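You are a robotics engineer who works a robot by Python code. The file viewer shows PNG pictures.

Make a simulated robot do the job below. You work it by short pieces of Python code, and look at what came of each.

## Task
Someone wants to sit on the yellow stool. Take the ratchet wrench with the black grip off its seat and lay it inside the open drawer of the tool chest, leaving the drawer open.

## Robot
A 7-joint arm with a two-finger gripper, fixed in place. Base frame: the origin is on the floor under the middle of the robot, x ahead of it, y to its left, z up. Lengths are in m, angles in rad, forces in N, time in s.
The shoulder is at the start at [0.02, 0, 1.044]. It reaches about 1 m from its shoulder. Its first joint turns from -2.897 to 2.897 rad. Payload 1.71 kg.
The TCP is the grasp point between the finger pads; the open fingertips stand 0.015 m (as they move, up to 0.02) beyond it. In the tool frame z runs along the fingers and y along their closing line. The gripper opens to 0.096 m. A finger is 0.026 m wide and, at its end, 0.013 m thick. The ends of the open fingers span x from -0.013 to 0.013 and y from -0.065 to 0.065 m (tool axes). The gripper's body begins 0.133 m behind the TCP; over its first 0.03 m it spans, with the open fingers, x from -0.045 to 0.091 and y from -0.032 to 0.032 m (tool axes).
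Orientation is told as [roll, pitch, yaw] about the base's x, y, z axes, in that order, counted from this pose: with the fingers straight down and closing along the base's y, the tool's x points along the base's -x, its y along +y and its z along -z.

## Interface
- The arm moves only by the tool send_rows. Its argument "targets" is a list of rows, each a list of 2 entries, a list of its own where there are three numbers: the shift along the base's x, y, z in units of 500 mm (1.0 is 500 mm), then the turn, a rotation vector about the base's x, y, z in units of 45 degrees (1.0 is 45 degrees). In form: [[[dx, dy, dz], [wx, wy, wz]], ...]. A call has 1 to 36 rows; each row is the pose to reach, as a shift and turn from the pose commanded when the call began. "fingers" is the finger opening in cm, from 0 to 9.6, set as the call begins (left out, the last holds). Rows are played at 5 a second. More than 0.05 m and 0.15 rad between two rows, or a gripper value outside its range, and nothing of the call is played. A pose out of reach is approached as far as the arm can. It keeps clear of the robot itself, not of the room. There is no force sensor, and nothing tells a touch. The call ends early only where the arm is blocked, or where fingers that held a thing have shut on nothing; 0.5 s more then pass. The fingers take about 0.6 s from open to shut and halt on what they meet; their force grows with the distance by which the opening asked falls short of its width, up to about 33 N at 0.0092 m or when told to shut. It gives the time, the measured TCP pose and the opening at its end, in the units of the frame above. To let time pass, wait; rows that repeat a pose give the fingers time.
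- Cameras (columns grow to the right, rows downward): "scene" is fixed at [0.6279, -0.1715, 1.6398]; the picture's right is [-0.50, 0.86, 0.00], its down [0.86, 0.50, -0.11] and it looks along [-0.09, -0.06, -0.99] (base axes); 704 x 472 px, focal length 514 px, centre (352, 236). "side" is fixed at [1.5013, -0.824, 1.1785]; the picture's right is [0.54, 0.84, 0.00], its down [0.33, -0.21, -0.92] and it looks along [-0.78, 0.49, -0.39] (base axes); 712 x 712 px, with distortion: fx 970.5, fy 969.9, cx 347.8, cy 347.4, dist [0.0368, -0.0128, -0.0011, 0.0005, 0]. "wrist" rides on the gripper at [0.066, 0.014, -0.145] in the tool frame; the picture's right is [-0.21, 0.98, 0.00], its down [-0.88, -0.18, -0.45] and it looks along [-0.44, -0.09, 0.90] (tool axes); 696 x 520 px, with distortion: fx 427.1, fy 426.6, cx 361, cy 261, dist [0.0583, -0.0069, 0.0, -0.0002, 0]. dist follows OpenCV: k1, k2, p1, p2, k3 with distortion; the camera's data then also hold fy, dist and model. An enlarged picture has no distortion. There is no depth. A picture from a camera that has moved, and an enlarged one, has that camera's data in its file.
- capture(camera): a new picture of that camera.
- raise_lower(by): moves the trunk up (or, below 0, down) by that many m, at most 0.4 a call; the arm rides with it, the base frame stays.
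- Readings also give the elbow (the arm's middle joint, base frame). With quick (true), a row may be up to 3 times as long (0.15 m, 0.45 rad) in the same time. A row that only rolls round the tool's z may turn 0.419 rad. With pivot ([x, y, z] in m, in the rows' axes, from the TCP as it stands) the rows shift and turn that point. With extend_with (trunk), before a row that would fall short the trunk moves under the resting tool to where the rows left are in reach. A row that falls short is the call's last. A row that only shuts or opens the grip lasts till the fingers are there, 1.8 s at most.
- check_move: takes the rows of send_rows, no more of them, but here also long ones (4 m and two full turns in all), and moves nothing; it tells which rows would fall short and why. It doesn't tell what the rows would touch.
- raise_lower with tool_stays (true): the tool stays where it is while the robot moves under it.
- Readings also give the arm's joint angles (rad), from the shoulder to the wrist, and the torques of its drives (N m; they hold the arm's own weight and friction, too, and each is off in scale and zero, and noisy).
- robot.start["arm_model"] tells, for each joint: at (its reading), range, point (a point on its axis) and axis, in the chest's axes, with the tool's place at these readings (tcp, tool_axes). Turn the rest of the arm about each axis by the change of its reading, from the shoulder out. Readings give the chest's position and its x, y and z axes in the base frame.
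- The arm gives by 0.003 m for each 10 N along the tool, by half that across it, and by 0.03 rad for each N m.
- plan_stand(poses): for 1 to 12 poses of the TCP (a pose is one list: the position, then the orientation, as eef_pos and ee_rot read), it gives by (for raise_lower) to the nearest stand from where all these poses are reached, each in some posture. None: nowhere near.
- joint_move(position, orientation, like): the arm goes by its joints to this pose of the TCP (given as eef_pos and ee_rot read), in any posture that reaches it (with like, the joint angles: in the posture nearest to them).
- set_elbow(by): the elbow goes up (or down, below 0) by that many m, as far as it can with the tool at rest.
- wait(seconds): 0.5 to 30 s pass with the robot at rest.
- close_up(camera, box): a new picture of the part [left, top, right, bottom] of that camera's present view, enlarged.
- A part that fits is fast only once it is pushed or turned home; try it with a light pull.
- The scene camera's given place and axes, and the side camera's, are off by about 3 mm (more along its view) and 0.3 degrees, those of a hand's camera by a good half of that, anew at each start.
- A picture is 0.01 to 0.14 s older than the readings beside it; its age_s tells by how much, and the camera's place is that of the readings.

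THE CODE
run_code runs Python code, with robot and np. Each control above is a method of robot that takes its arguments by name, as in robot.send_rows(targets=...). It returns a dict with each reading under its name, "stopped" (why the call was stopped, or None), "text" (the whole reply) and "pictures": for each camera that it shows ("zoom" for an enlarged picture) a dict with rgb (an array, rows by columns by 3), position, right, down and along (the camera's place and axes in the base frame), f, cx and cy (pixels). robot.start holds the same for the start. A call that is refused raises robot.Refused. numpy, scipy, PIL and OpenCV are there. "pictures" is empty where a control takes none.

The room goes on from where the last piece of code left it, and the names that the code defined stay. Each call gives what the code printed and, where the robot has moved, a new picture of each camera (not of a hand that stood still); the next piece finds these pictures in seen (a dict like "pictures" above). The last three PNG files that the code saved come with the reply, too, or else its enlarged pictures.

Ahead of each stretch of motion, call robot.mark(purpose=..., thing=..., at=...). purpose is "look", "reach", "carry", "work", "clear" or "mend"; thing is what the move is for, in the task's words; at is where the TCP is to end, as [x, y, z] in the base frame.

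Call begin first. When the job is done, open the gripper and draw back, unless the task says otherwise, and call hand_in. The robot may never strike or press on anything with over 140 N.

Request:
begin()

```text
The code runs in /workdir/runs/start0.
time: 0.0
eef_pos: [0.5749, -0.1723, 0.865]
ee_rot: [-0.001, 0.001, -0.001]
grip_width: 0.0958
joint angles: [0.316, 0.693, 0.012, 1.613, -0.005, 0.82, -0.304]
joint torques: [-2.39, -24.56, 1.35, -7.2, 0.35, -0.12, -0.06]
elbow: [0.2922, -0.0908, 1.329]
trunk travel left (down, up): [-0.123, 0.263]
chest position: [0.0174, -0.0004, 1.0426]
chest axes: [[0.9999, 0.0005, -0.0167], [-0.0005, 1.0, 0.0], [0.0167, 0.0, 0.9999]]
at 0 s; pictures: scene, wrist, side
```

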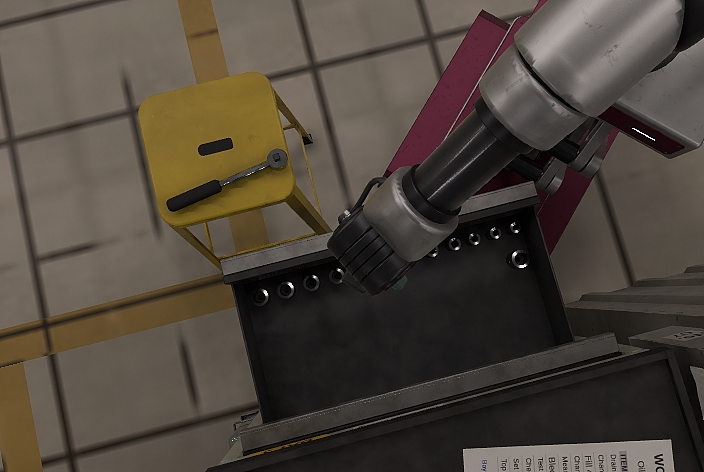

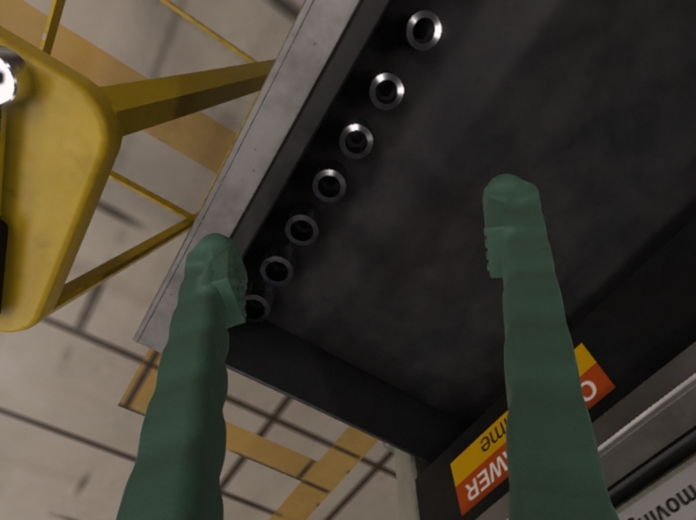

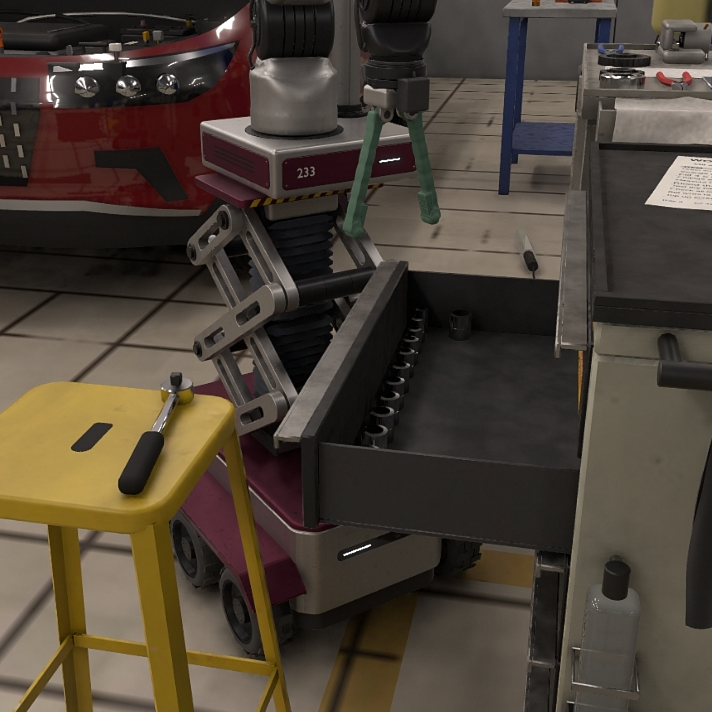

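```python
print(robot.start.keys())
for k,v in robot.start['pictures'].items():
    print(k,{a:b for a,b in v.items() if a!='rgb'})
print(robot.start['arm_model'])
from PIL import Image
z1=robot.close_up(camera='scene',box=[150,120,310,230])['pictures']['zoom']
z2=robot.close_up(camera='side',box=[80,355,240,515])['pictures']['zoom']
for n,z in (('z1',z1),('z2',z2)):
    print({a:b for a,b in z.items() if a!='rgb'}, z['rgb'].shape)
    Image.fromarray(z['rgb']).save(n+'.png')
```

```text
dict_keys(['stopped', 'text', 'time', 'eef_pos', 'ee_rot', 'grip_width', 'joint angles', 'joint torques', 'elbow', 'trunk travel left (down, up)', 'chest position', 'chest axes', 'pictures', 'arm_model'])
scene {'position': array([ 0.6279, -0.1715,  1.6398]), 'right': array([-0.5047,  0.8633,  0.    ]), 'down': array([ 0.8581,  0.5017, -0.1093]), 'along': array([-0.0944, -0.0552, -0.994 ]), 'f': 514.2, 'cx': 352.0, 'cy': 236.0, 'age_s': 0.043}
wrist {'position': array([ 0.5106, -0.1566,  1.0103]), 'right': array([ 0.2049,  0.9788, -0.0035]), 'down': array([ 0.8777, -0.1821,  0.4432]), 'along': array([ 0.4332, -0.0939, -0.8964]), 'f': 427.1, 'cx': 361.0, 'cy': 261.0, 'fy': 426.6, 'dist': array([ 0.0583, -0.0069,  0.    , -0.0002,  0.    ]), 'model': 'radial', 'age_s': 0.034}
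side {'position': array([ 1.5013, -0.824 ,  1.1785]), 'right': array([0.5367, 0.8438, 0.    ]), 'down': array([ 0.329 , -0.2093, -0.9208]), 'along': array([-0.777 ,  0.4942, -0.3899]), 'f': 970.5, 'cx': 347.8, 'cy': 347.4, 'fy': 969.9, 'dist': array([ 0.0368, -0.0128, -0.0011,  0.0005,  0.    ]), 'model': 'radial', 'age_s': 0.041}
{'at': [0.31625, 0.69324, 0.01187, 1.61303, -0.00593, 0.81996, -0.30351], 'range': [[-2.86234, 2.86234], [-1.46608, 2.05949], [-2.56563, 2.56563], [0.03491, 2.56563], [-2.86234, 2.86234], [-2.00713, 2.00713], [-3.00197, 3.00197]], 'point': [[0.0054, 0.0, -0.1689], [0.0026, 0.0, 0.0005], [0.0744, -0.024, 0.0946], [0.2706, -0.0888, 0.29], [0.3724, -0.1205, 0.2478], [0.5375, -0.1708, 0.0966], [0.5397, -0.1709, 0.0266]], 'axis': [[0.0167, 0.0, -0.9999], [0.311, 0.9504, 0.0052], [0.5944, -0.1987, 0.7792], [0.3021, 0.9532, 0.0126], [0.7194, -0.2193, -0.659], [0.2984, 0.9544, 0.0082], [0.0324, -0.0015, -0.9995]], 'slides': [False, False, False, False, False, False, False], 'tcp': [0.5458, -0.1712, -0.1603], 'tool_axes': [[-0.9995, -0.0003, -0.0324], [-0.0002, 1.0, -0.0015], [0.0324, -0.0015, -0.9995]]}
{'position': array([ 0.6279, -0.1715,  1.6398]), 'right': array([-0.5047,  0.8633,  0.    ]), 'down': array([ 0.8581,  0.5017, -0.1093]), 'along': array([-0.0944, -0.0552, -0.994 ]), 'f': 2206.2, 'cx': 875.5, 'cy': 497.7, 'age_s': 0.043} (472, 704, 3)
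{'position': array([ 1.5013, -0.824 ,  1.1785]), 'right': array([0.5367, 0.8438, 0.    ]), 'down': array([ 0.329 , -0.2093, -0.9208]), 'along': array([-0.777 ,  0.4942, -0.3899]), 'f': 4320.5, 'cx': 1190.3, 'cy': -34.0, 'age_s': 0.041} (712, 712, 3)
at 0 s; pictures: z1.png, z2.png
```

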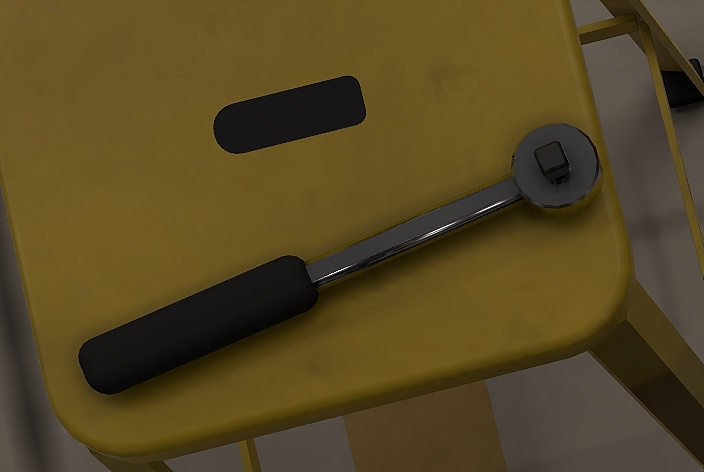

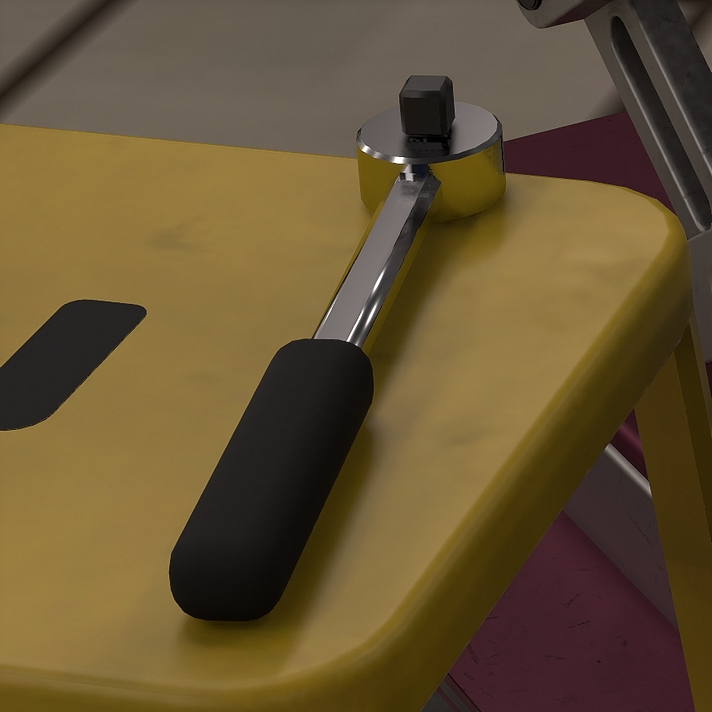

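```python
import cv2
def ray(c,u,v):
    fx=c['f'];fy=c.get('fy',fx)
    if 'dist' in c:
        K=np.array([[fx,0,c['cx']],[0,fy,c['cy']],[0,0,1]])
        x,y=cv2.undistortPoints(np.array([[[u,v]]],float),K,np.array(c['dist'],float))[0,0]
    else:
        x=(u-c['cx'])/fx;y=(v-c['cy'])/fy
    d=c['along']+x*c['right']+y*c['down']
    return np.array(c['position'],float),d/np.linalg.norm(d)
def tri(*obs):
    A=np.zeros((3,3));b=np.zeros(3);rs=[]
    for c,u,v in obs:
        o,d=ray(c,u,v);M=np.eye(3)-np.outer(d,d);A+=M;b+=M@o;rs.append((o,M))
    p=np.linalg.solve(A,b)
    return p.round(4),[round(float(np.linalg.norm(M@(p-o))),4) for o,M in rs]
def onz(c,u,v,z):
    o,d=ray(c,u,v);return (o+d*(z-o[2])/d[2]).round(4)
def proj(c,p):
    q=np.array(p)-c['position'];x=q@c['right']/(q@c['along']);y=q@c['down']/(q@c['along'])
    if 'dist' in c:
        k1,k2,p1,p2,k3=c['dist'];r=x*x+y*y;s=1+k1*r+k2*r*r+k3*r**3
        x,y=x*s+2*p1*x*y+p2*(r+2*x*x),y*s+p1*(r+2*y*y)+2*p2*x*y
    return np.array([c['cx']+c['f']*x,c['cy']+c.get('fy',c['f'])*y])
print('drive top',tri((z1,551,157),(z2,426,84)))
print('head top centre',tri((z1,556,166),(z2,429,130)))
print('grip front top',tri((z1,303,275),(z2,328,343)))
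print('grip end',tri((z1,86,372),(z2,218,592)))
S=robot.start['pictures']
z3=robot.close_up(camera='scene',box=[200,160,640,460])['pictures']['zoom']
z4=robot.close_up(camera='side',box=[260,220,620,580])['pictures']['zoom']
def bright(im,g=0.55): return (255*(im/255.)**g).astype(np.uint8)
for n,z in (('z3',z3),('z4',z4)):
    print({a:b for a,b in z.items() if a!='rgb'}, z['rgb'].shape)
    Image.fromarray(bright(z['rgb'])).save(n+'.png')
Image.fromarray(bright(S['wrist']['rgb'])).save('w.png')
```

```text
drive top (array([ 0.4797, -0.4235,  0.6877]), [0.0011, 0.0011])
head top centre (array([ 0.4798, -0.4234,  0.6737]), [0.0008, 0.0008])
grip front top (array([ 0.5795, -0.4944,  0.6727]), [0.0018, 0.0018])
grip end (array([ 0.6657, -0.5568,  0.6654]), [0.0022, 0.0022])
{'position': array([ 0.6279, -0.1715,  1.6398]), 'right': array([-0.5047,  0.8633,  0.    ]), 'down': array([ 0.8581,  0.5017, -0.1093]), 'along': array([-0.0944, -0.0552, -0.994 ]), 'f': 809.0, 'cx': 245.0, 'cy': 119.6, 'age_s': 0.043} (472, 704, 3)
{'position': array([ 1.5013, -0.824 ,  1.1785]), 'right': array([0.5367, 0.8438, 0.    ]), 'down': array([ 0.329 , -0.2093, -0.9208]), 'along': array([-0.777 ,  0.4942, -0.3899]), 'f': 1920.8, 'cx': 174.3, 'cy': 251.9, 'age_s': 0.041} (712, 712, 3)
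at 0 s; pictures: z3.png, z4.png, w.png
```

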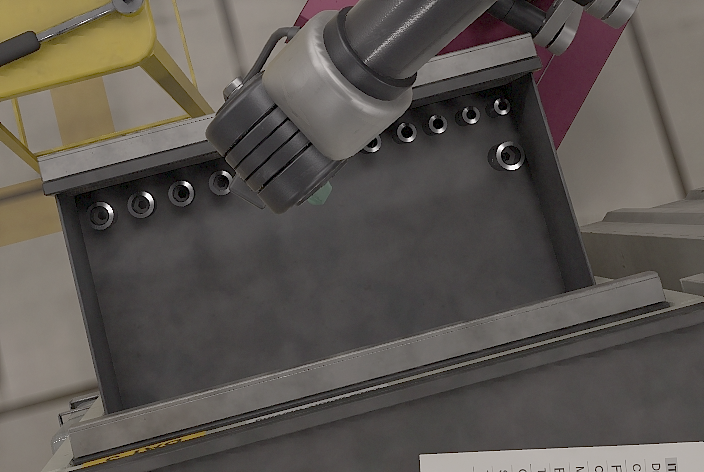

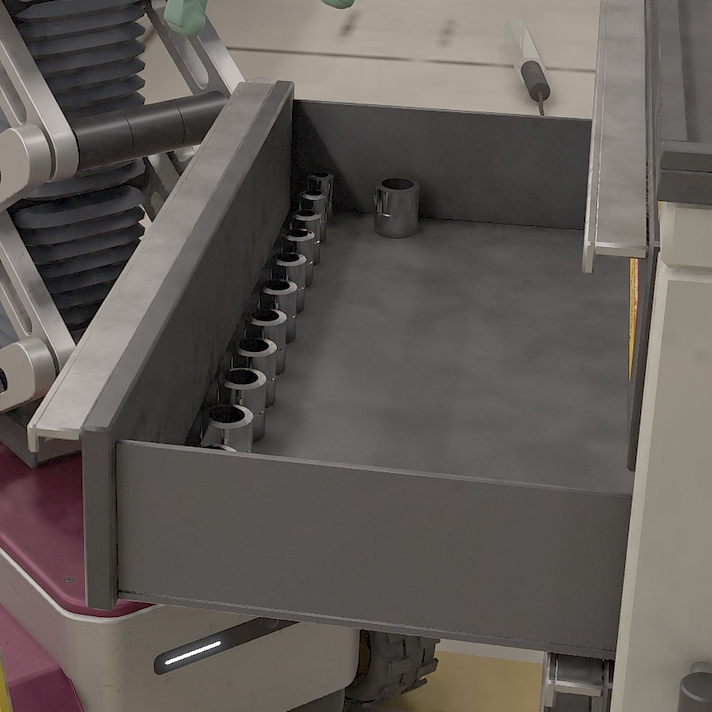

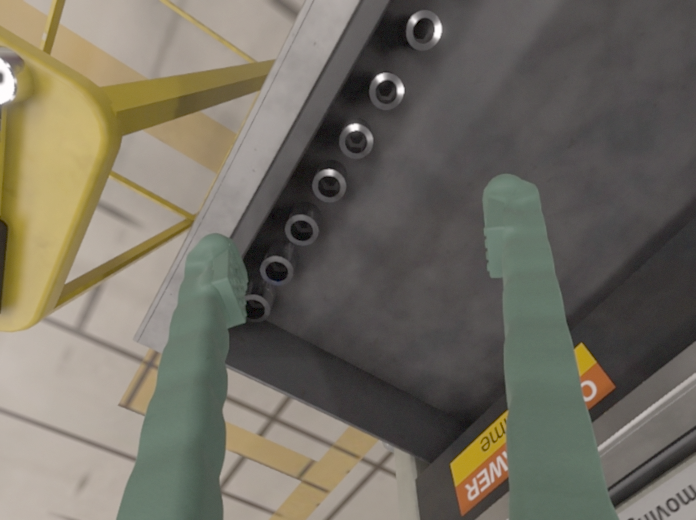

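```python
W=S['wrist']
print('lone socket top',tri((z3,510,156),(z4,397,184)))
print('far socket top',tri((z3,502,105),(z4,320,175)))
print('second socket top',tri((z3,140,204),(z4,227,414),(W,277,270)))
print('third socket top',tri((z3,180,193),(z4,242,377),(W,302,230)))
print('handle near outer corner',tri((z3,39,156),(z4,29,425),(W,134,339)))
print('front near inner top',tri((z3,45,195),(z4,110,428)))
print('front far inner top',tri((z3,541,68),(z4,293,82)))
print('side near top front',tri((z3,56,195),(z4,117,441)))
print('side far top front',tri((z3,532,75),(z4,294,99)))
print('upper handle near',tri((z3,68,430),(z4,584,243)))
z5=robot.close_up(camera='side',box=[400,280,520,400])['pictures']['zoom']
z6=robot.close_up(camera='scene',box=[450,195,570,285])['pictures']['zoom']
z7=robot.close_up(camera='side',box=[520,160,712,380])['pictures']['zoom']
for n,z in (('z5',z5),('z6',z6),('z7',z7)):
    Image.fromarray(bright(z['rgb'])).save(n+'.png')
```

```text
lone socket top (array([0.4067, 0.079 , 0.6401]), [0.0002, 0.0002])
far socket top (array([0.3558, 0.041 , 0.6391]), [0.0008, 0.0008])
second socket top (array([ 0.6831, -0.2754,  0.6567]), [0.0093, 0.0073, 0.0079])
third socket top (array([ 0.6479, -0.241 ,  0.6571]), [0.0086, 0.0071, 0.0072])
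handle near outer corner (array([ 0.6976, -0.4061,  0.6959]), [0.004, 0.0017, 0.0027])
front near inner top (array([ 0.732 , -0.3769,  0.7023]), [0.002, 0.002])
front far inner top (array([0.3114, 0.0455, 0.7037]), [0.0001, 0.0001])
side near top front (array([ 0.7266, -0.369 ,  0.6898]), [0.0015, 0.0015])
side far top front (array([0.3197, 0.042 , 0.6923]), [0.0009, 0.0009])
upper handle near (array([ 0.8985, -0.2116,  0.8285]), [0.0003, 0.0003])
at 0 s; pictures: z5.png, z6.png, z7.png
```

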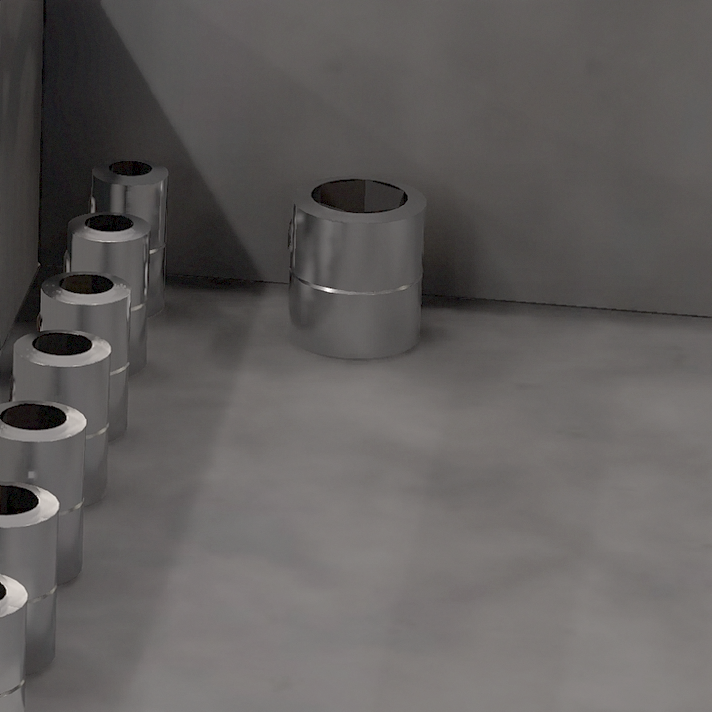

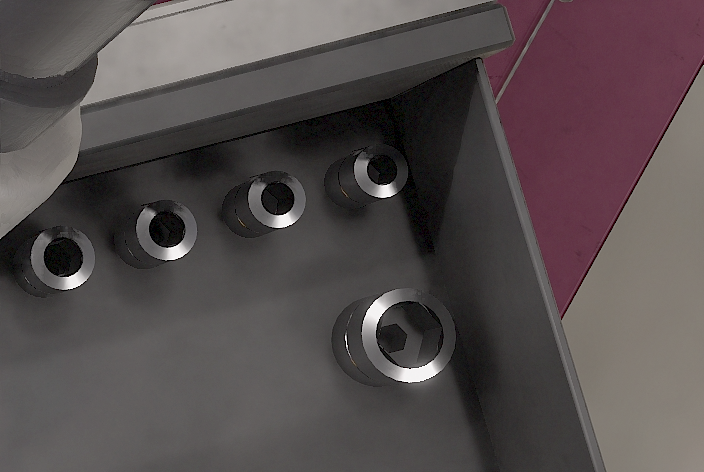

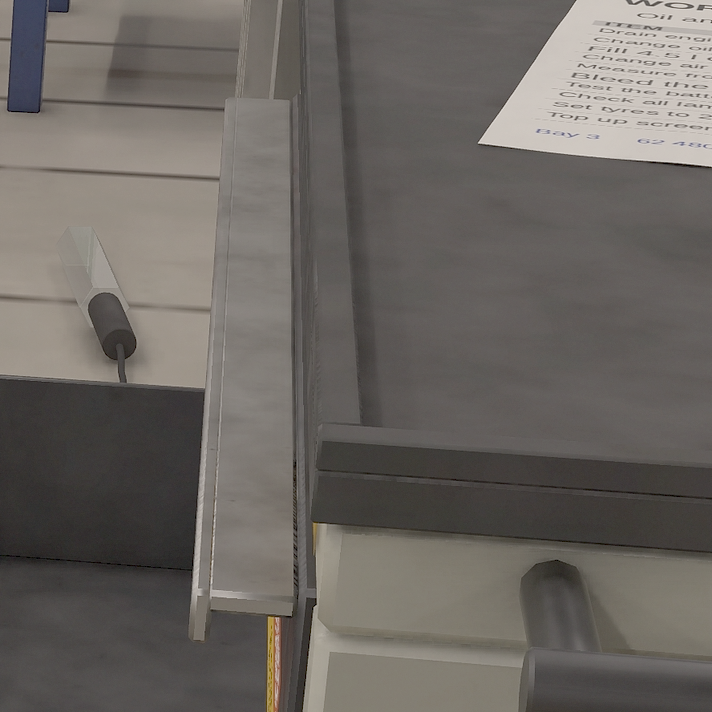

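```python
pt,e=tri((z5,359,198),(z6,409,335));print(pt,e)
o,d=ray(z5,359,198);dist=np.linalg.norm(pt-o)
r=(426-292)/2/z5['f']*((pt-o)@z5['along']);print('r',r)
h=-d.copy();h[2]=0;h/=np.linalg.norm(h)
for zz in (0.595,0.6,0.602,0.605,0.61):
    q=pt+h*r;q[2]=zz;print(zz,proj(z5,q))
# drawer frame
A=np.array([0.732,-0.3769]);B=np.array([0.3114,0.0455])
U=(B-A)/np.linalg.norm(B-A);V=np.array([U[1],-U[0]]);print(U,V,np.degrees(np.arctan2(U[1],U[0])))
def dv(p): p=np.array(p)[:2]-A;return round(p@U,3),round(p@V,3)
print('upper handle',dv([0.8985,-0.2116]),dv(onz(z3,655,271,0.8285)))
print('lone',dv(pt))
for u,v in ((101,215),(140,204),(180,193),(221,182),(405,132),(502,105)): print('sock',dv(onz(z3,u,v,0.64)))
print('tcp',dv([0.5749,-0.1723]))
# far wall floor line
for zz in (0.595,0.6,0.605):
    print(zz,dv(onz(z5,200,279,zz)),dv(onz(z5,700,316,zz)))
print(dv([0.3197,0.042]),dv(onz(z4,590,120,0.691)),dv(onz(z6,478,60,0.691)),dv(onz(z6,596,470,0.691)))
# wrench
print('head bottom')
pc=np.array([0.4798,-0.4234,0.6737]);o,d=ray(z2,429,130);r=(505-357)/2/z2['f']*((pc-o)@z2['along']);print(r)
h=-d.copy();h[2]=0;h/=np.linalg.norm(h)
for zz in (0.648,0.65,0.652,0.654,0.656):
    q=pc+h*r;q[2]=zz;print(zz,proj(z2,q))
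for n,(u,v) in dict(g1=(180,301),g2=(205,357),gend=(84,372),gfront=(312,277),s1=(400,222),s2=(410,249),h1=(512,168),h2=(602,168)).items(): print(n,onz(z1,u,v,0.664))
z8=robot.close_up(camera='side',box=[0,350,250,600])['pictures']['zoom']
z9=robot.close_up(camera='scene',box=[90,60,350,240])['pictures']['zoom']
for n,z in (('z8',z8),('z9',z9),('z2',z2)):
    Image.fromarray(bright(z['rgb'])).save(n+'.png')
```

```text
[0.4057 0.0799 0.6391] [0.0003, 0.0003]
r 0.01755757646854423
0.595 [349.21182066 378.6080062 ]
0.6 [350.06263209 361.00234201]
0.602 [350.40357313 353.94731985]
0.605 [350.91564691 343.35108357]
0.61 [351.77087369 325.65405354]
[-0.70559534  0.708615  ] [0.708615   0.70559534] 134.87766044319122
upper handle (np.float64(-0.0), np.float64(0.235)) (np.float64(0.596), np.float64(0.232))
lone (np.float64(0.554), np.float64(0.091))
sock (np.float64(0.046), np.float64(0.034))
sock (np.float64(0.095), np.float64(0.033))
sock (np.float64(0.146), np.float64(0.033))
sock (np.float64(0.199), np.float64(0.032))
sock (np.float64(0.435), np.float64(0.03))
sock (np.float64(0.561), np.float64(0.028))
tcp (np.float64(0.256), np.float64(0.033))
0.595 (np.float64(0.598), np.float64(0.045)) (np.float64(0.601), np.float64(0.18))
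0.6 (np.float64(0.586), np.float64(0.046)) (np.float64(0.588), np.float64(0.18))
0.605 (np.float64(0.573), np.float64(0.048)) (np.float64(0.576), np.float64(0.181))
(np.float64(0.588), np.float64(0.003)) (np.float64(0.591), np.float64(0.235)) (np.float64(0.588), np.float64(0.002)) (np.float64(0.586), np.float64(0.152))
head bottom
0.02035626940400417
0.648 [434.92760566 245.5464591 ]
0.65 [434.42814202 238.98463891]
0.652 [433.92801743 232.41413543]
0.654 [433.42723058 225.83493141]
0.656 [432.92578017 219.24700955]
g1 [ 0.6162 -0.5404  0.664 ]
g2 [ 0.6321 -0.5171  0.664 ]
gend [ 0.6652 -0.5602  0.664 ]
gfront [ 0.5769 -0.495   0.664 ]
s1 [ 0.5355 -0.4741  0.664 ]
s2 [ 0.5438 -0.4636  0.664 ]
h1 [ 0.4887 -0.4434  0.664 ]
h2 [ 0.4681 -0.4082  0.664 ]
at 0 s; pictures: z8.png, z9.png, z2.png
```

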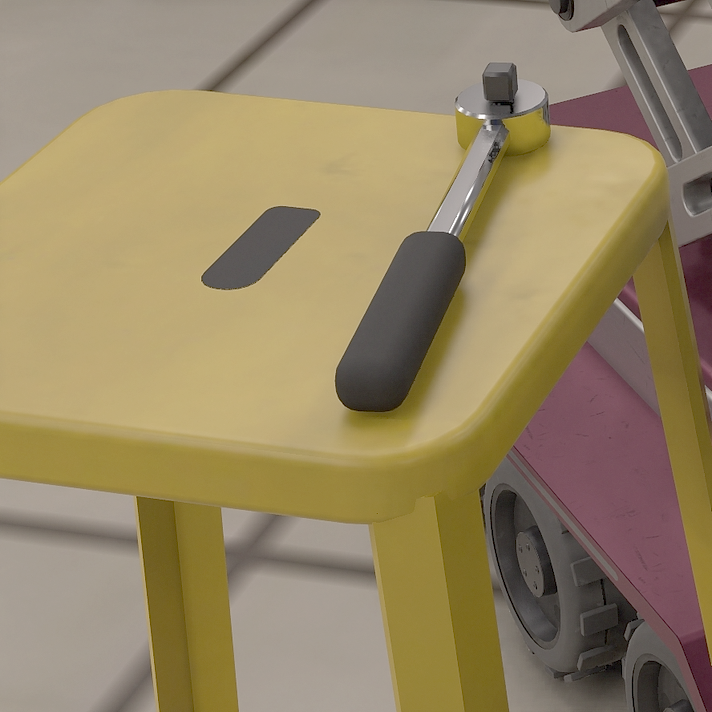

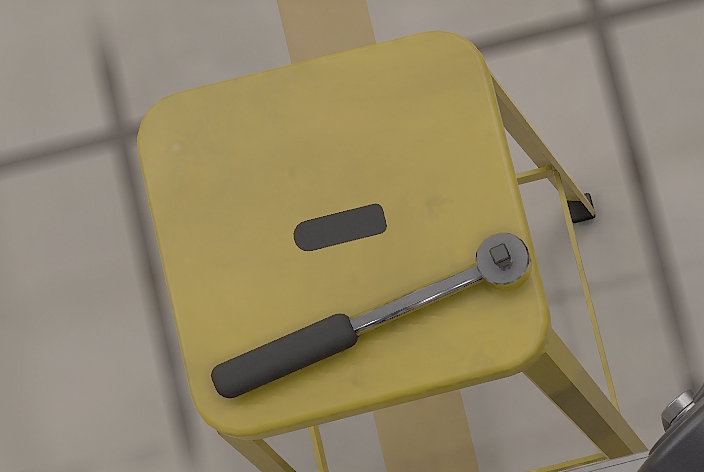

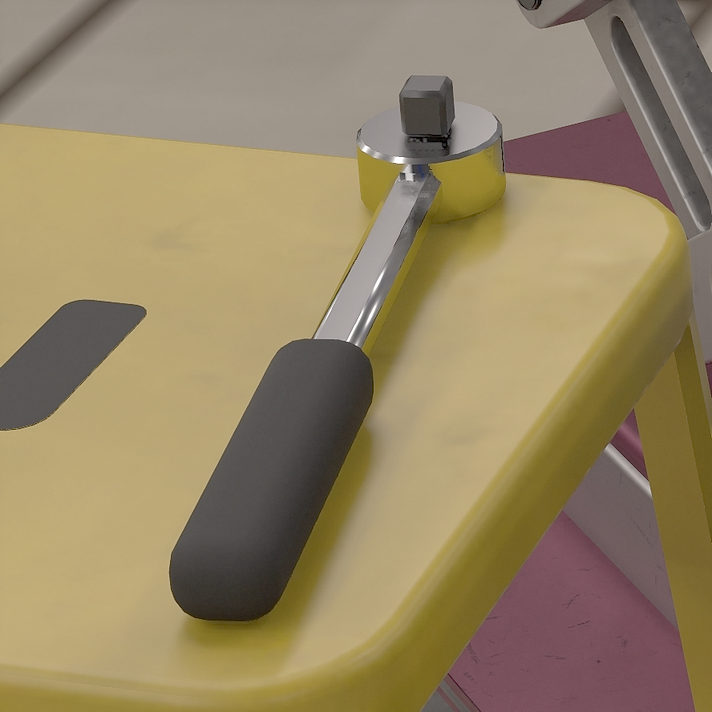

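```python
print(tri((z1,355,77),(z2,74,301)),tri((z1,365,122),(z2,146,309)))
za=robot.close_up(camera='side',box=[325,130,455,260])['pictures']['zoom']
zb=robot.close_up(camera='wrist',box=[150,120,590,400])['pictures']['zoom']
zc=robot.close_up(camera='side',box=[270,0,530,260])['pictures']['zoom']
im=bright(zb['rgb']).copy()
T=np.array(robot.start['eef_pos'])
for sy in (-1,1):
  for x in (-0.013,0.013):
    for z,col in ((0,(255,0,0)),(0.015,(0,0,255)),(-0.015,(255,255,0))):
        p=proj(zb,T+np.array([-x,sy*0.048,-z]));cv2.circle(im,tuple(int(a) for a in p),2,col,-1)
Image.fromarray(im).save('zb.png');Image.fromarray(bright(za['rgb'])).save('za.png');Image.fromarray(bright(zc['rgb'])).save('zc.png')
```

```text
(array([ 0.4878, -0.5293,  0.6541]), [0.0014, 0.0014]) (array([ 0.5033, -0.5147,  0.6542]), [0.0008, 0.0008])
at 0 s; pictures: zb.png, za.png, zc.png
```

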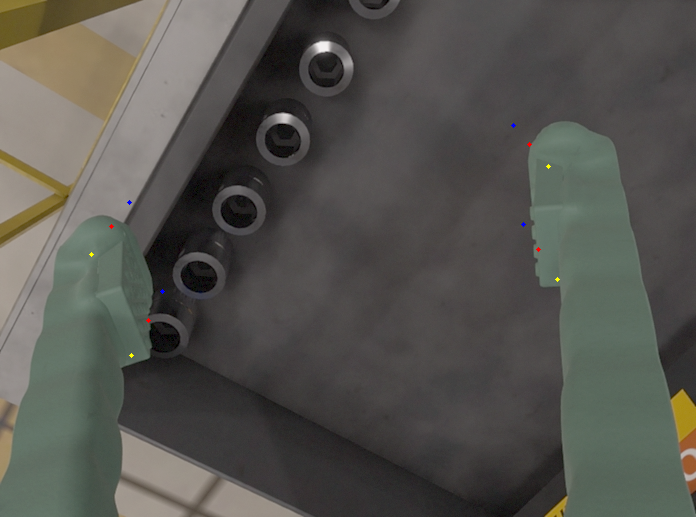

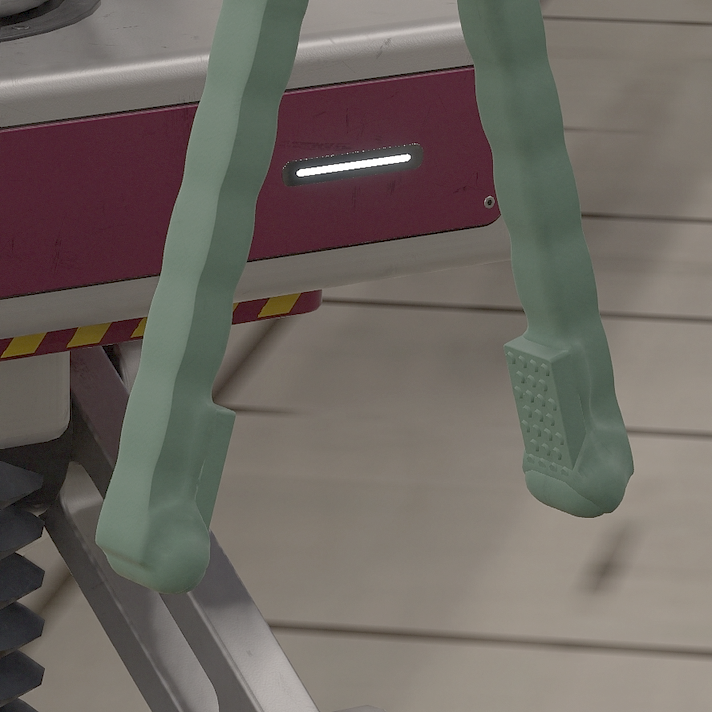

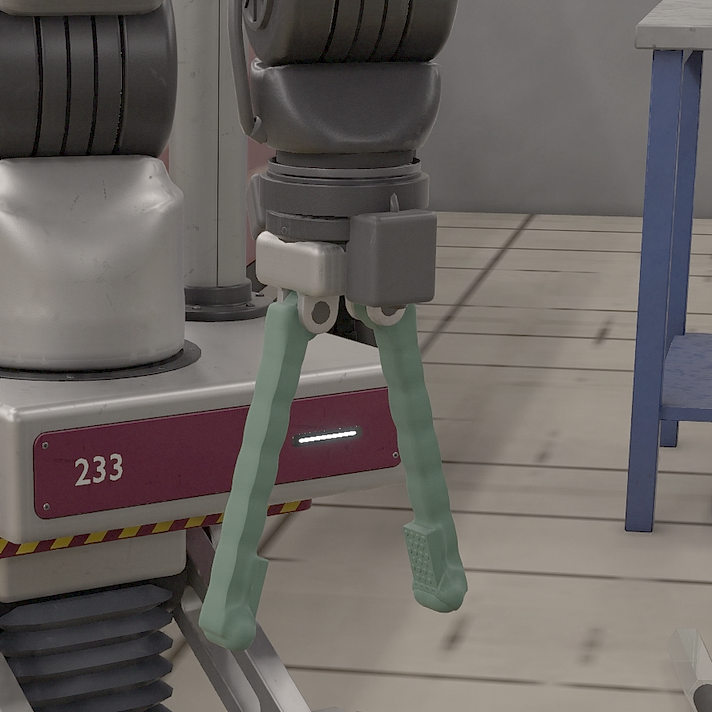

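```python
from scipy.spatial.transform import Rotation as Rot
from scipy.special import comb
print('shaft top',tri((z1,517,188),(z2,414,181)),tri((z1,310,273),(z2,330,341)))
H=np.array([0.4798,-0.4234]);E=np.array([0.6657,-0.558]);ax=(E-H)/np.linalg.norm(E-H);yaw_g=np.arctan2(ax[1],ax[0]);G=H+0.097*ax;print(G,np.degrees(yaw_g))
cmd={'p':np.array(robot.start['eef_pos'],float),'yaw':0.0}
def bez(P,n=400):
    P=np.array(P,float);k=len(P)-1;t=np.linspace(0,1,n)[:,None]
    return sum(comb(k,i)*t**i*(1-t)**(k-i)*P[i] for i in range(k+1))
def mkrows(curve,yaw,n):
    L=np.r_[0,np.cumsum(np.linalg.norm(np.diff(curve,axis=0),axis=1))]
    t=np.arange(1,n+1)/n;s=3*t**2-2*t**3
    pts=np.c_[[np.interp(s*L[-1],L,curve[:,i]) for i in range(3)]].T
    st=np.linalg.norm(np.diff(np.vstack([cmd['p'],pts]),axis=0),axis=1).max();assert st<0.049,st
    return [[list(map(float,(p-cmd['p'])/0.5)),[0.,0.,float(si*(yaw-cmd['yaw'])/(np.pi/4))]] for p,si in zip(pts,s)]
def go(curve,yaw,n,**kw):
    r=robot.send_rows(targets=mkrows(curve,yaw,n),**kw);cmd['p']=curve[-1].copy();cmd['yaw']=yaw;print(r['text']);return r
pre=np.r_[G,0.735]
cv=bez([cmd['p'],[G[0],G[1],0.85],pre])
chk=robot.check_move(targets=mkrows(cv,yaw_g,13));print(chk['text'])
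P=A+0.27*U+0.135*V
print(P,robot.plan_stand(poses=[[*map(float,G),0.675,0,0,float(yaw_g)],[*map(float,P),0.62,0,0,-0.787]])['text'])
```

```text
shaft top (array([ 0.4963, -0.4351,  0.6679]), [0.0006, 0.0006]) (array([ 0.577 , -0.4927,  0.6717]), [0.0016, 0.0016])
[ 0.55836785 -0.48028667] -35.90623695900767
every row is in reach
[ 0.63715228 -0.09031858] by: None
at 0 s; pictures: scene, wrist, side
```

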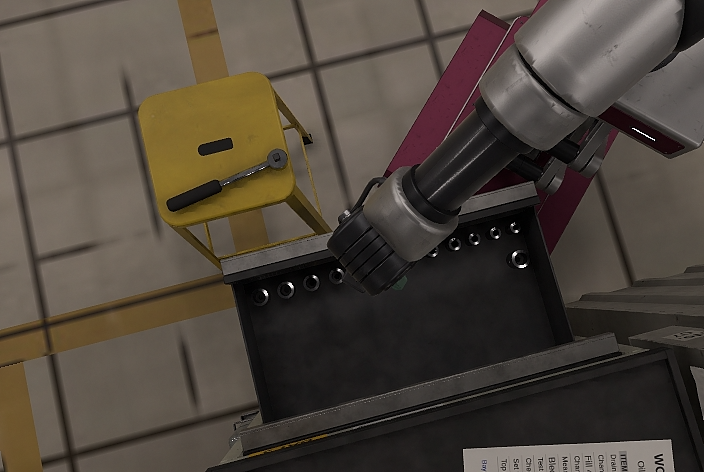

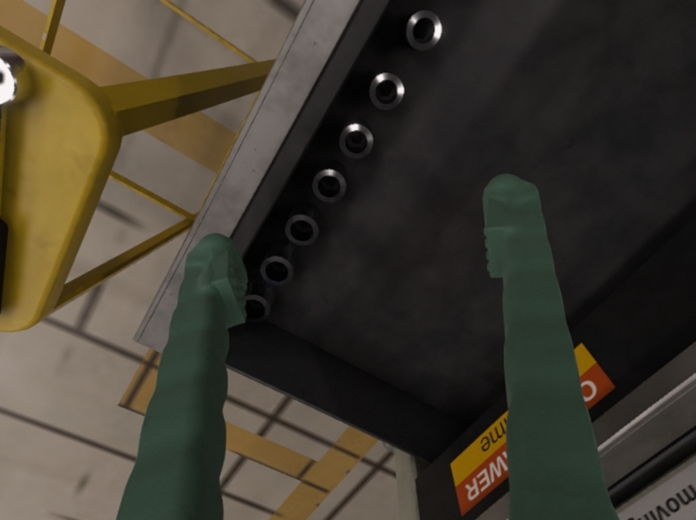

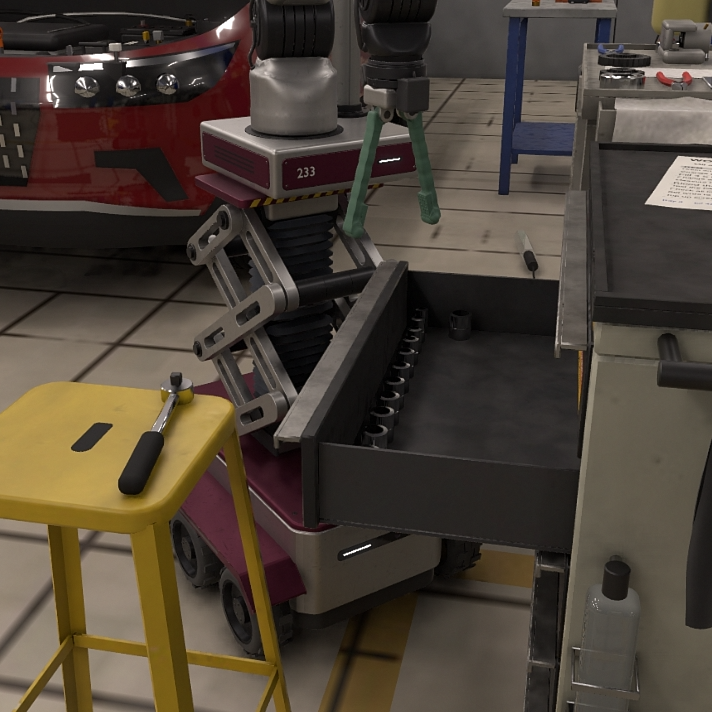

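```python
def row(p,yaw): return [list(map(float,(np.array(p)-cmd['p'])/0.5)),[0.,0.,float((yaw-cmd['yaw'])/(np.pi/4))]]
print(robot.check_move(targets=[row(pre,yaw_g),row([*G,0.675],yaw_g)]))
print(robot.check_move(targets=[row(pre,yaw_g),row([*G,0.675],yaw_g),row([*G,0.78],yaw_g),row([*P,0.78],-0.787),row([*P,0.62],-0.787)]))
for ps in ([[*map(float,G),0.675,0,0,float(yaw_g)]],[[*map(float,P),0.62,0,0,-0.787]],[[*map(float,G),0.735,0,0,float(yaw_g)]]):
    print(robot.plan_stand(poses=ps))
```

```text
{'stopped': None, 'text': 'every row is in reach', 'every row is in reach': '', 'pictures': {}}
{'stopped': None, 'text': 'every row is in reach', 'every row is in reach': '', 'pictures': {}}
{'stopped': None, 'text': 'by: None', 'by': None, 'pictures': {}}
{'stopped': None, 'text': 'by: -0.1', 'by': -0.1, 'pictures': {}}
{'stopped': None, 'text': 'by: None', 'by': None, 'pictures': {}}
at 0 s; pictures: scene, wrist, side
```

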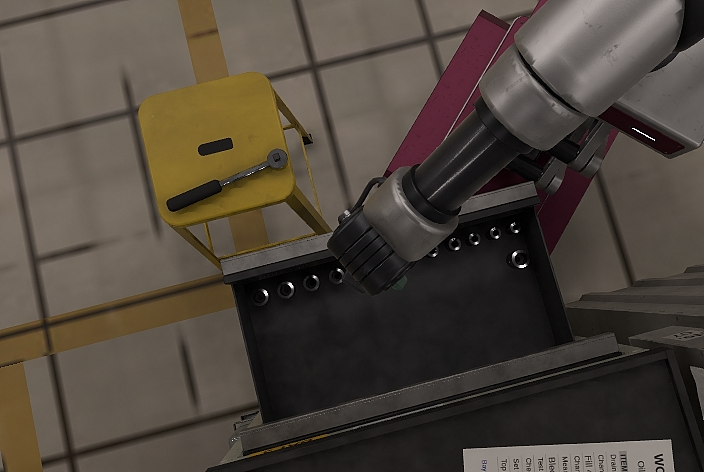

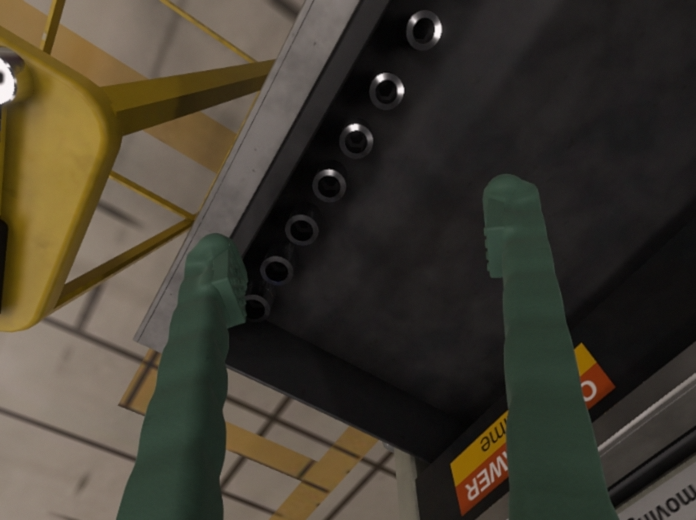

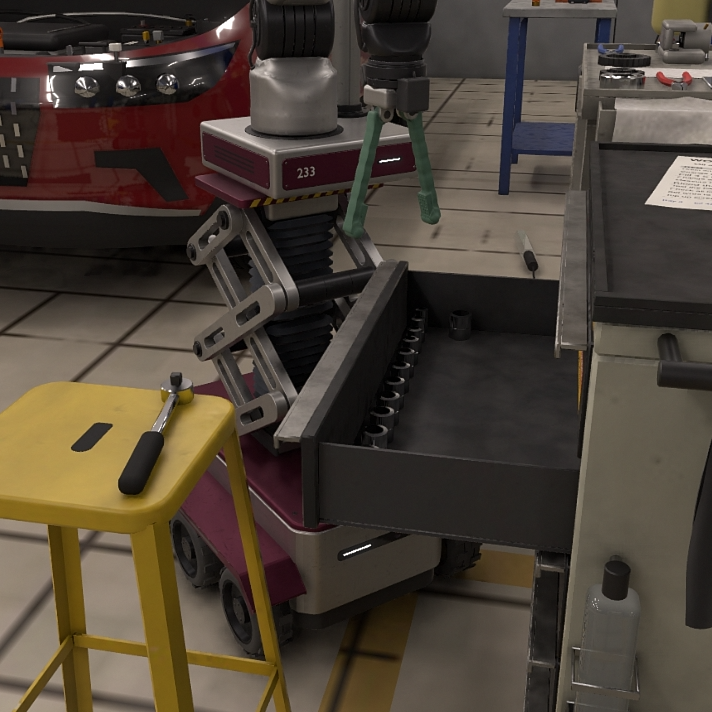

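```python
for ds in (0.0,0.01,0.02,0.04):
    g=G+ds*ax
    print(ds,robot.check_move(targets=[row([*g,0.735],yaw_g),row([*g,0.672],yaw_g)])['text'])
am=robot.start['arm_model']
CP=np.array(robot.start['chest position']);CA=np.array(robot.start['chest axes']).T
def fk(q):
    R=np.eye(3);t=np.zeros(3);pts=[]
    for i in range(7):
        p=np.array(am['point'][i]);a=np.array(am['axis'][i]);pts.append(CP+CA@(R@p+t))
        Ri=Rot.from_rotvec(a/np.linalg.norm(a)*(q[i]-am['at'][i])).as_matrix()
        t=R@(p-Ri@p)+t;R=R@Ri
    return CP+CA@(R@np.array(am['tcp'])+t),CA@R@np.array(am['tool_axes']).T,np.array(pts)
from scipy.optimize import least_squares
R0=np.diag([-1.,1,-1])
def ik(p,R,q0):
    f=lambda q:np.r_[fk(q)[0]-p,0.3*Rot.from_matrix(fk(q)[1]@R.T).as_rotvec(),1e-3*q[2]]
    s=least_squares(f,q0);return s.x.round(3),np.linalg.norm(s.fun).round(4)
for p,y in (([*G,0.735],yaw_g),([*G,0.675],yaw_g),([*P,0.62],-0.787)):
    q,e=ik(np.array(p),Rot.from_euler('z',y).as_matrix()@R0,am['at']);print(q,e,fk(q)[2][[3,5]].round(3).tolist())
```

```text
0.0 every row is in reach
0.01 every row is in reach
0.02 would fall short: row 2 (row 2: the arm is stretched; short by 0.011 m and 0.0 rad; the last pose is in reach with the trunk moved by -0.05 m; with extend_with the robot looks for a place from which the rows are in reach)
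0.04 would fall short: row 1, 2 (row 1: the arm is stretched; short by 0.024 m and 0.035 rad; no clear posture reaches the last pose from here; it does with the tool turned by [-0.314, -0.419, 0.0] rad about the base axes; with extend_with the robot looks for a place from which the rows are in reach)
[ 0.729  1.328 -0.     0.688 -0.     1.126 -0.101] 0.0 [[0.318, -0.267, 1.102], [0.558, -0.48, 0.992]]
[ 0.729  1.448  0.     0.604 -0.     1.09  -0.101] 0.0 [[0.322, -0.27, 1.054], [0.558, -0.481, 0.932]]
[ 0.145  1.263  0.     1.255 -0.     0.624  0.642] 0.0 [[0.411, -0.057, 1.128], [0.637, -0.09, 0.877]]
at 0 s; pictures: scene, wrist, side
```

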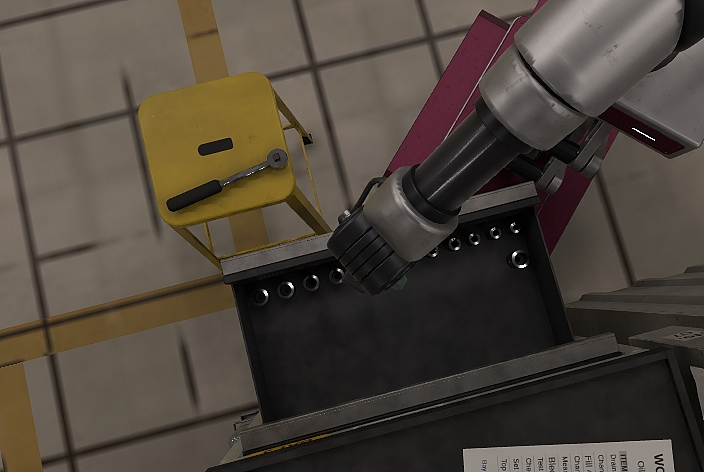

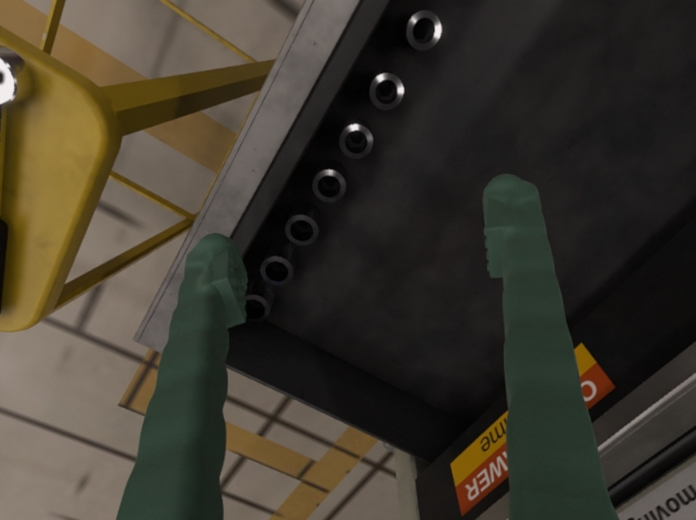

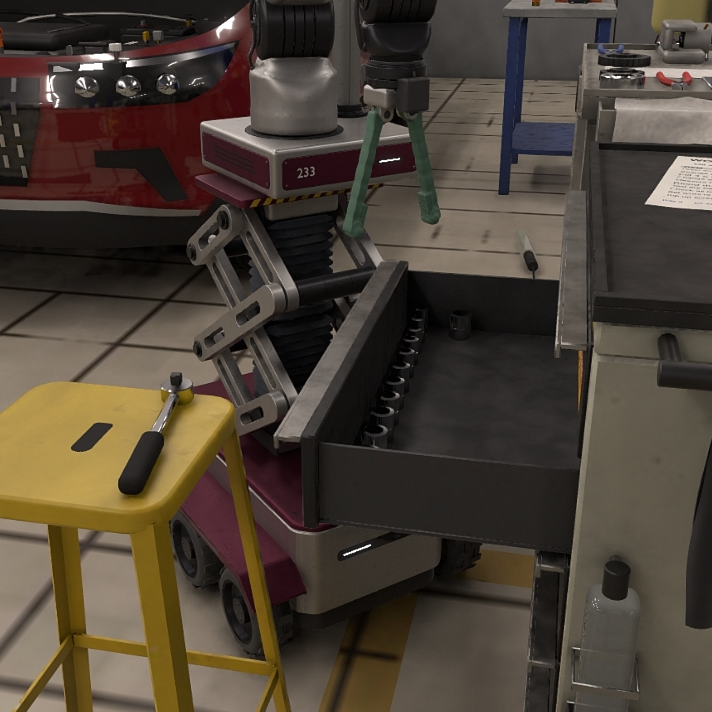

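```python
G=H+0.094*ax;pre=np.r_[G,0.725]
robot.mark(purpose='reach',thing='ratchet wrench with the black grip',at=[float(G[0]),float(G[1]),0.676])
r=go(bez([cmd['p'],[G[0]-0.005,G[1]+0.005,0.84],pre]),yaw_g,13,fingers=4.5)
zd=robot.close_up(camera='side',box=[70,300,270,500])['pictures']['zoom']
Image.fromarray(bright(zd['rgb'],0.7)).save('zd.png')
```

```text
time: 3.7
eef_pos: [0.5547, -0.4776, 0.7251]
ee_rot: [-0.003, 0.008, -0.626]
grip_width: 0.0446
joint angles: [0.702, 1.267, -0.11, 0.834, 0.129, 1.04, -0.175]
joint torques: [-1.45, -32.35, 1.11, -8.19, 0.37, -0.23, -0.08]
elbow: [0.3205, -0.2582, 1.1284]
joints allow a turn about the tool's z of: [3.316, -3.142]
trunk travel left (down, up): [-0.123, 0.263]
chest position: [0.0175, -0.0004, 1.0426]
chest axes: [[0.9999, 0.0004, -0.0166], [-0.0004, 1.0, 0.0], [0.0166, 0.0, 0.9999]]
at 4 s; pictures: scene, wrist, side, zd.png
```

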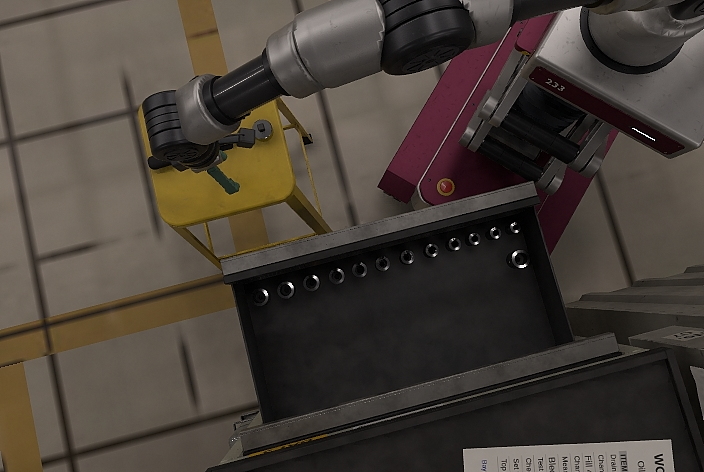

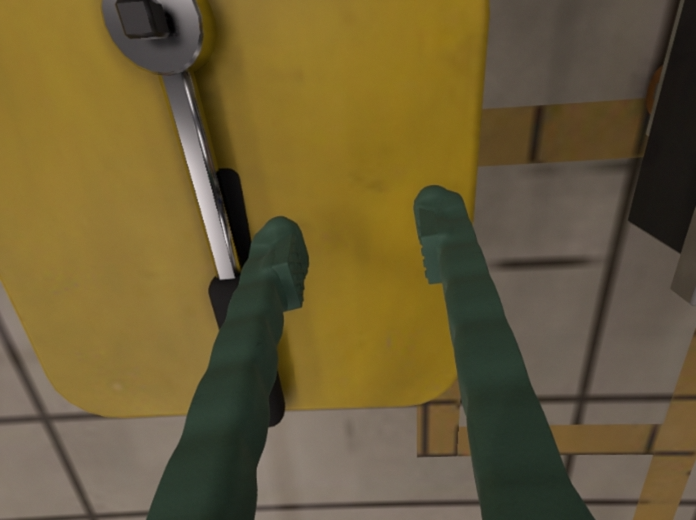

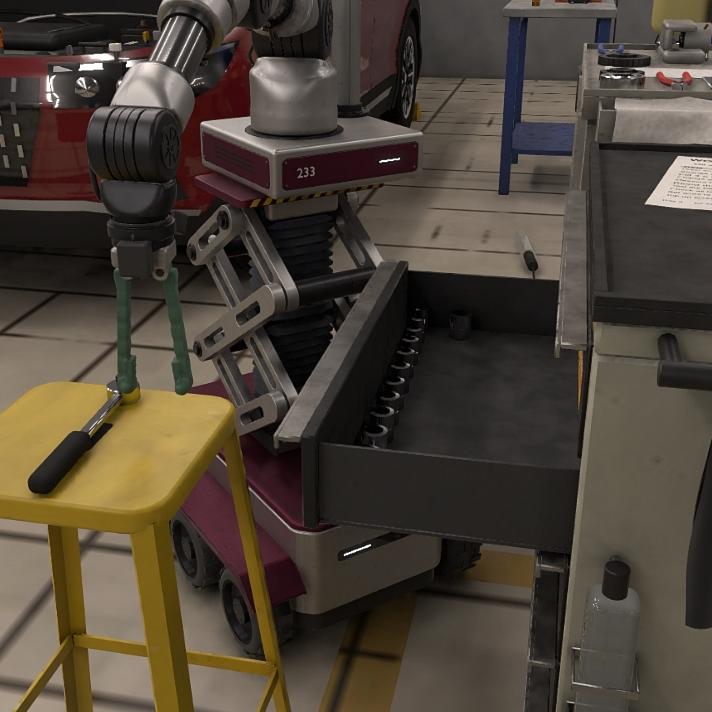

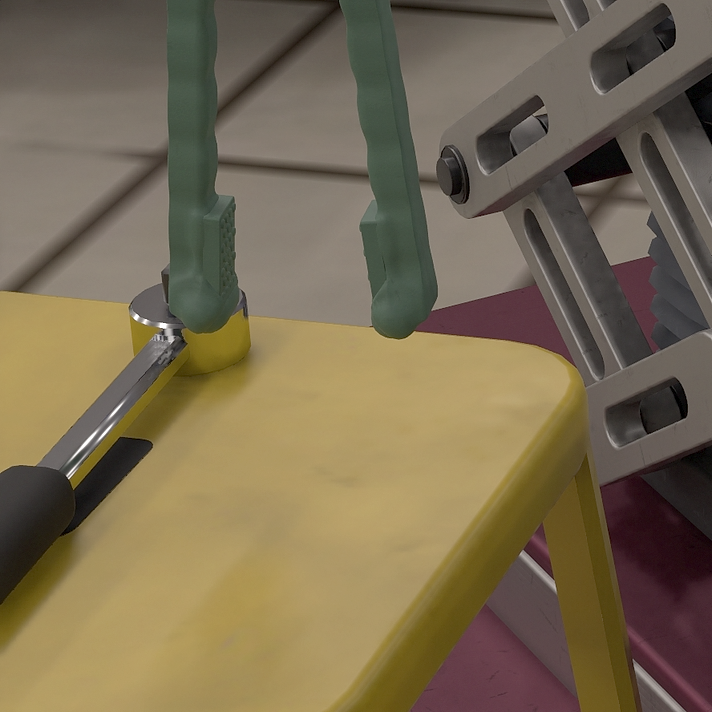

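```python
W1=seen['wrist']
w2=robot.capture(camera='wrist')['pictures']['wrist']
print('diff',np.abs(w2['rgb'].astype(int)-W1['rgb']).mean())
ze=robot.close_up(camera='side',box=[10,355,170,515])['pictures']['zoom']
zf=robot.close_up(camera='scene',box=[170,100,320,200])['pictures']['zoom']
for n,z in (('ze',ze),('zf',zf)):
    Image.fromarray(bright(z['rgb'],0.7)).save(n+'.png')
Image.fromarray(bright(w2['rgb'][:450,50:400],0.7)).resize((700,900),Image.LANCZOS).save('w2.png')
```

```text
diff 5.801083112290009
at 4 s; pictures: ze.png, zf.png, w2.png
```

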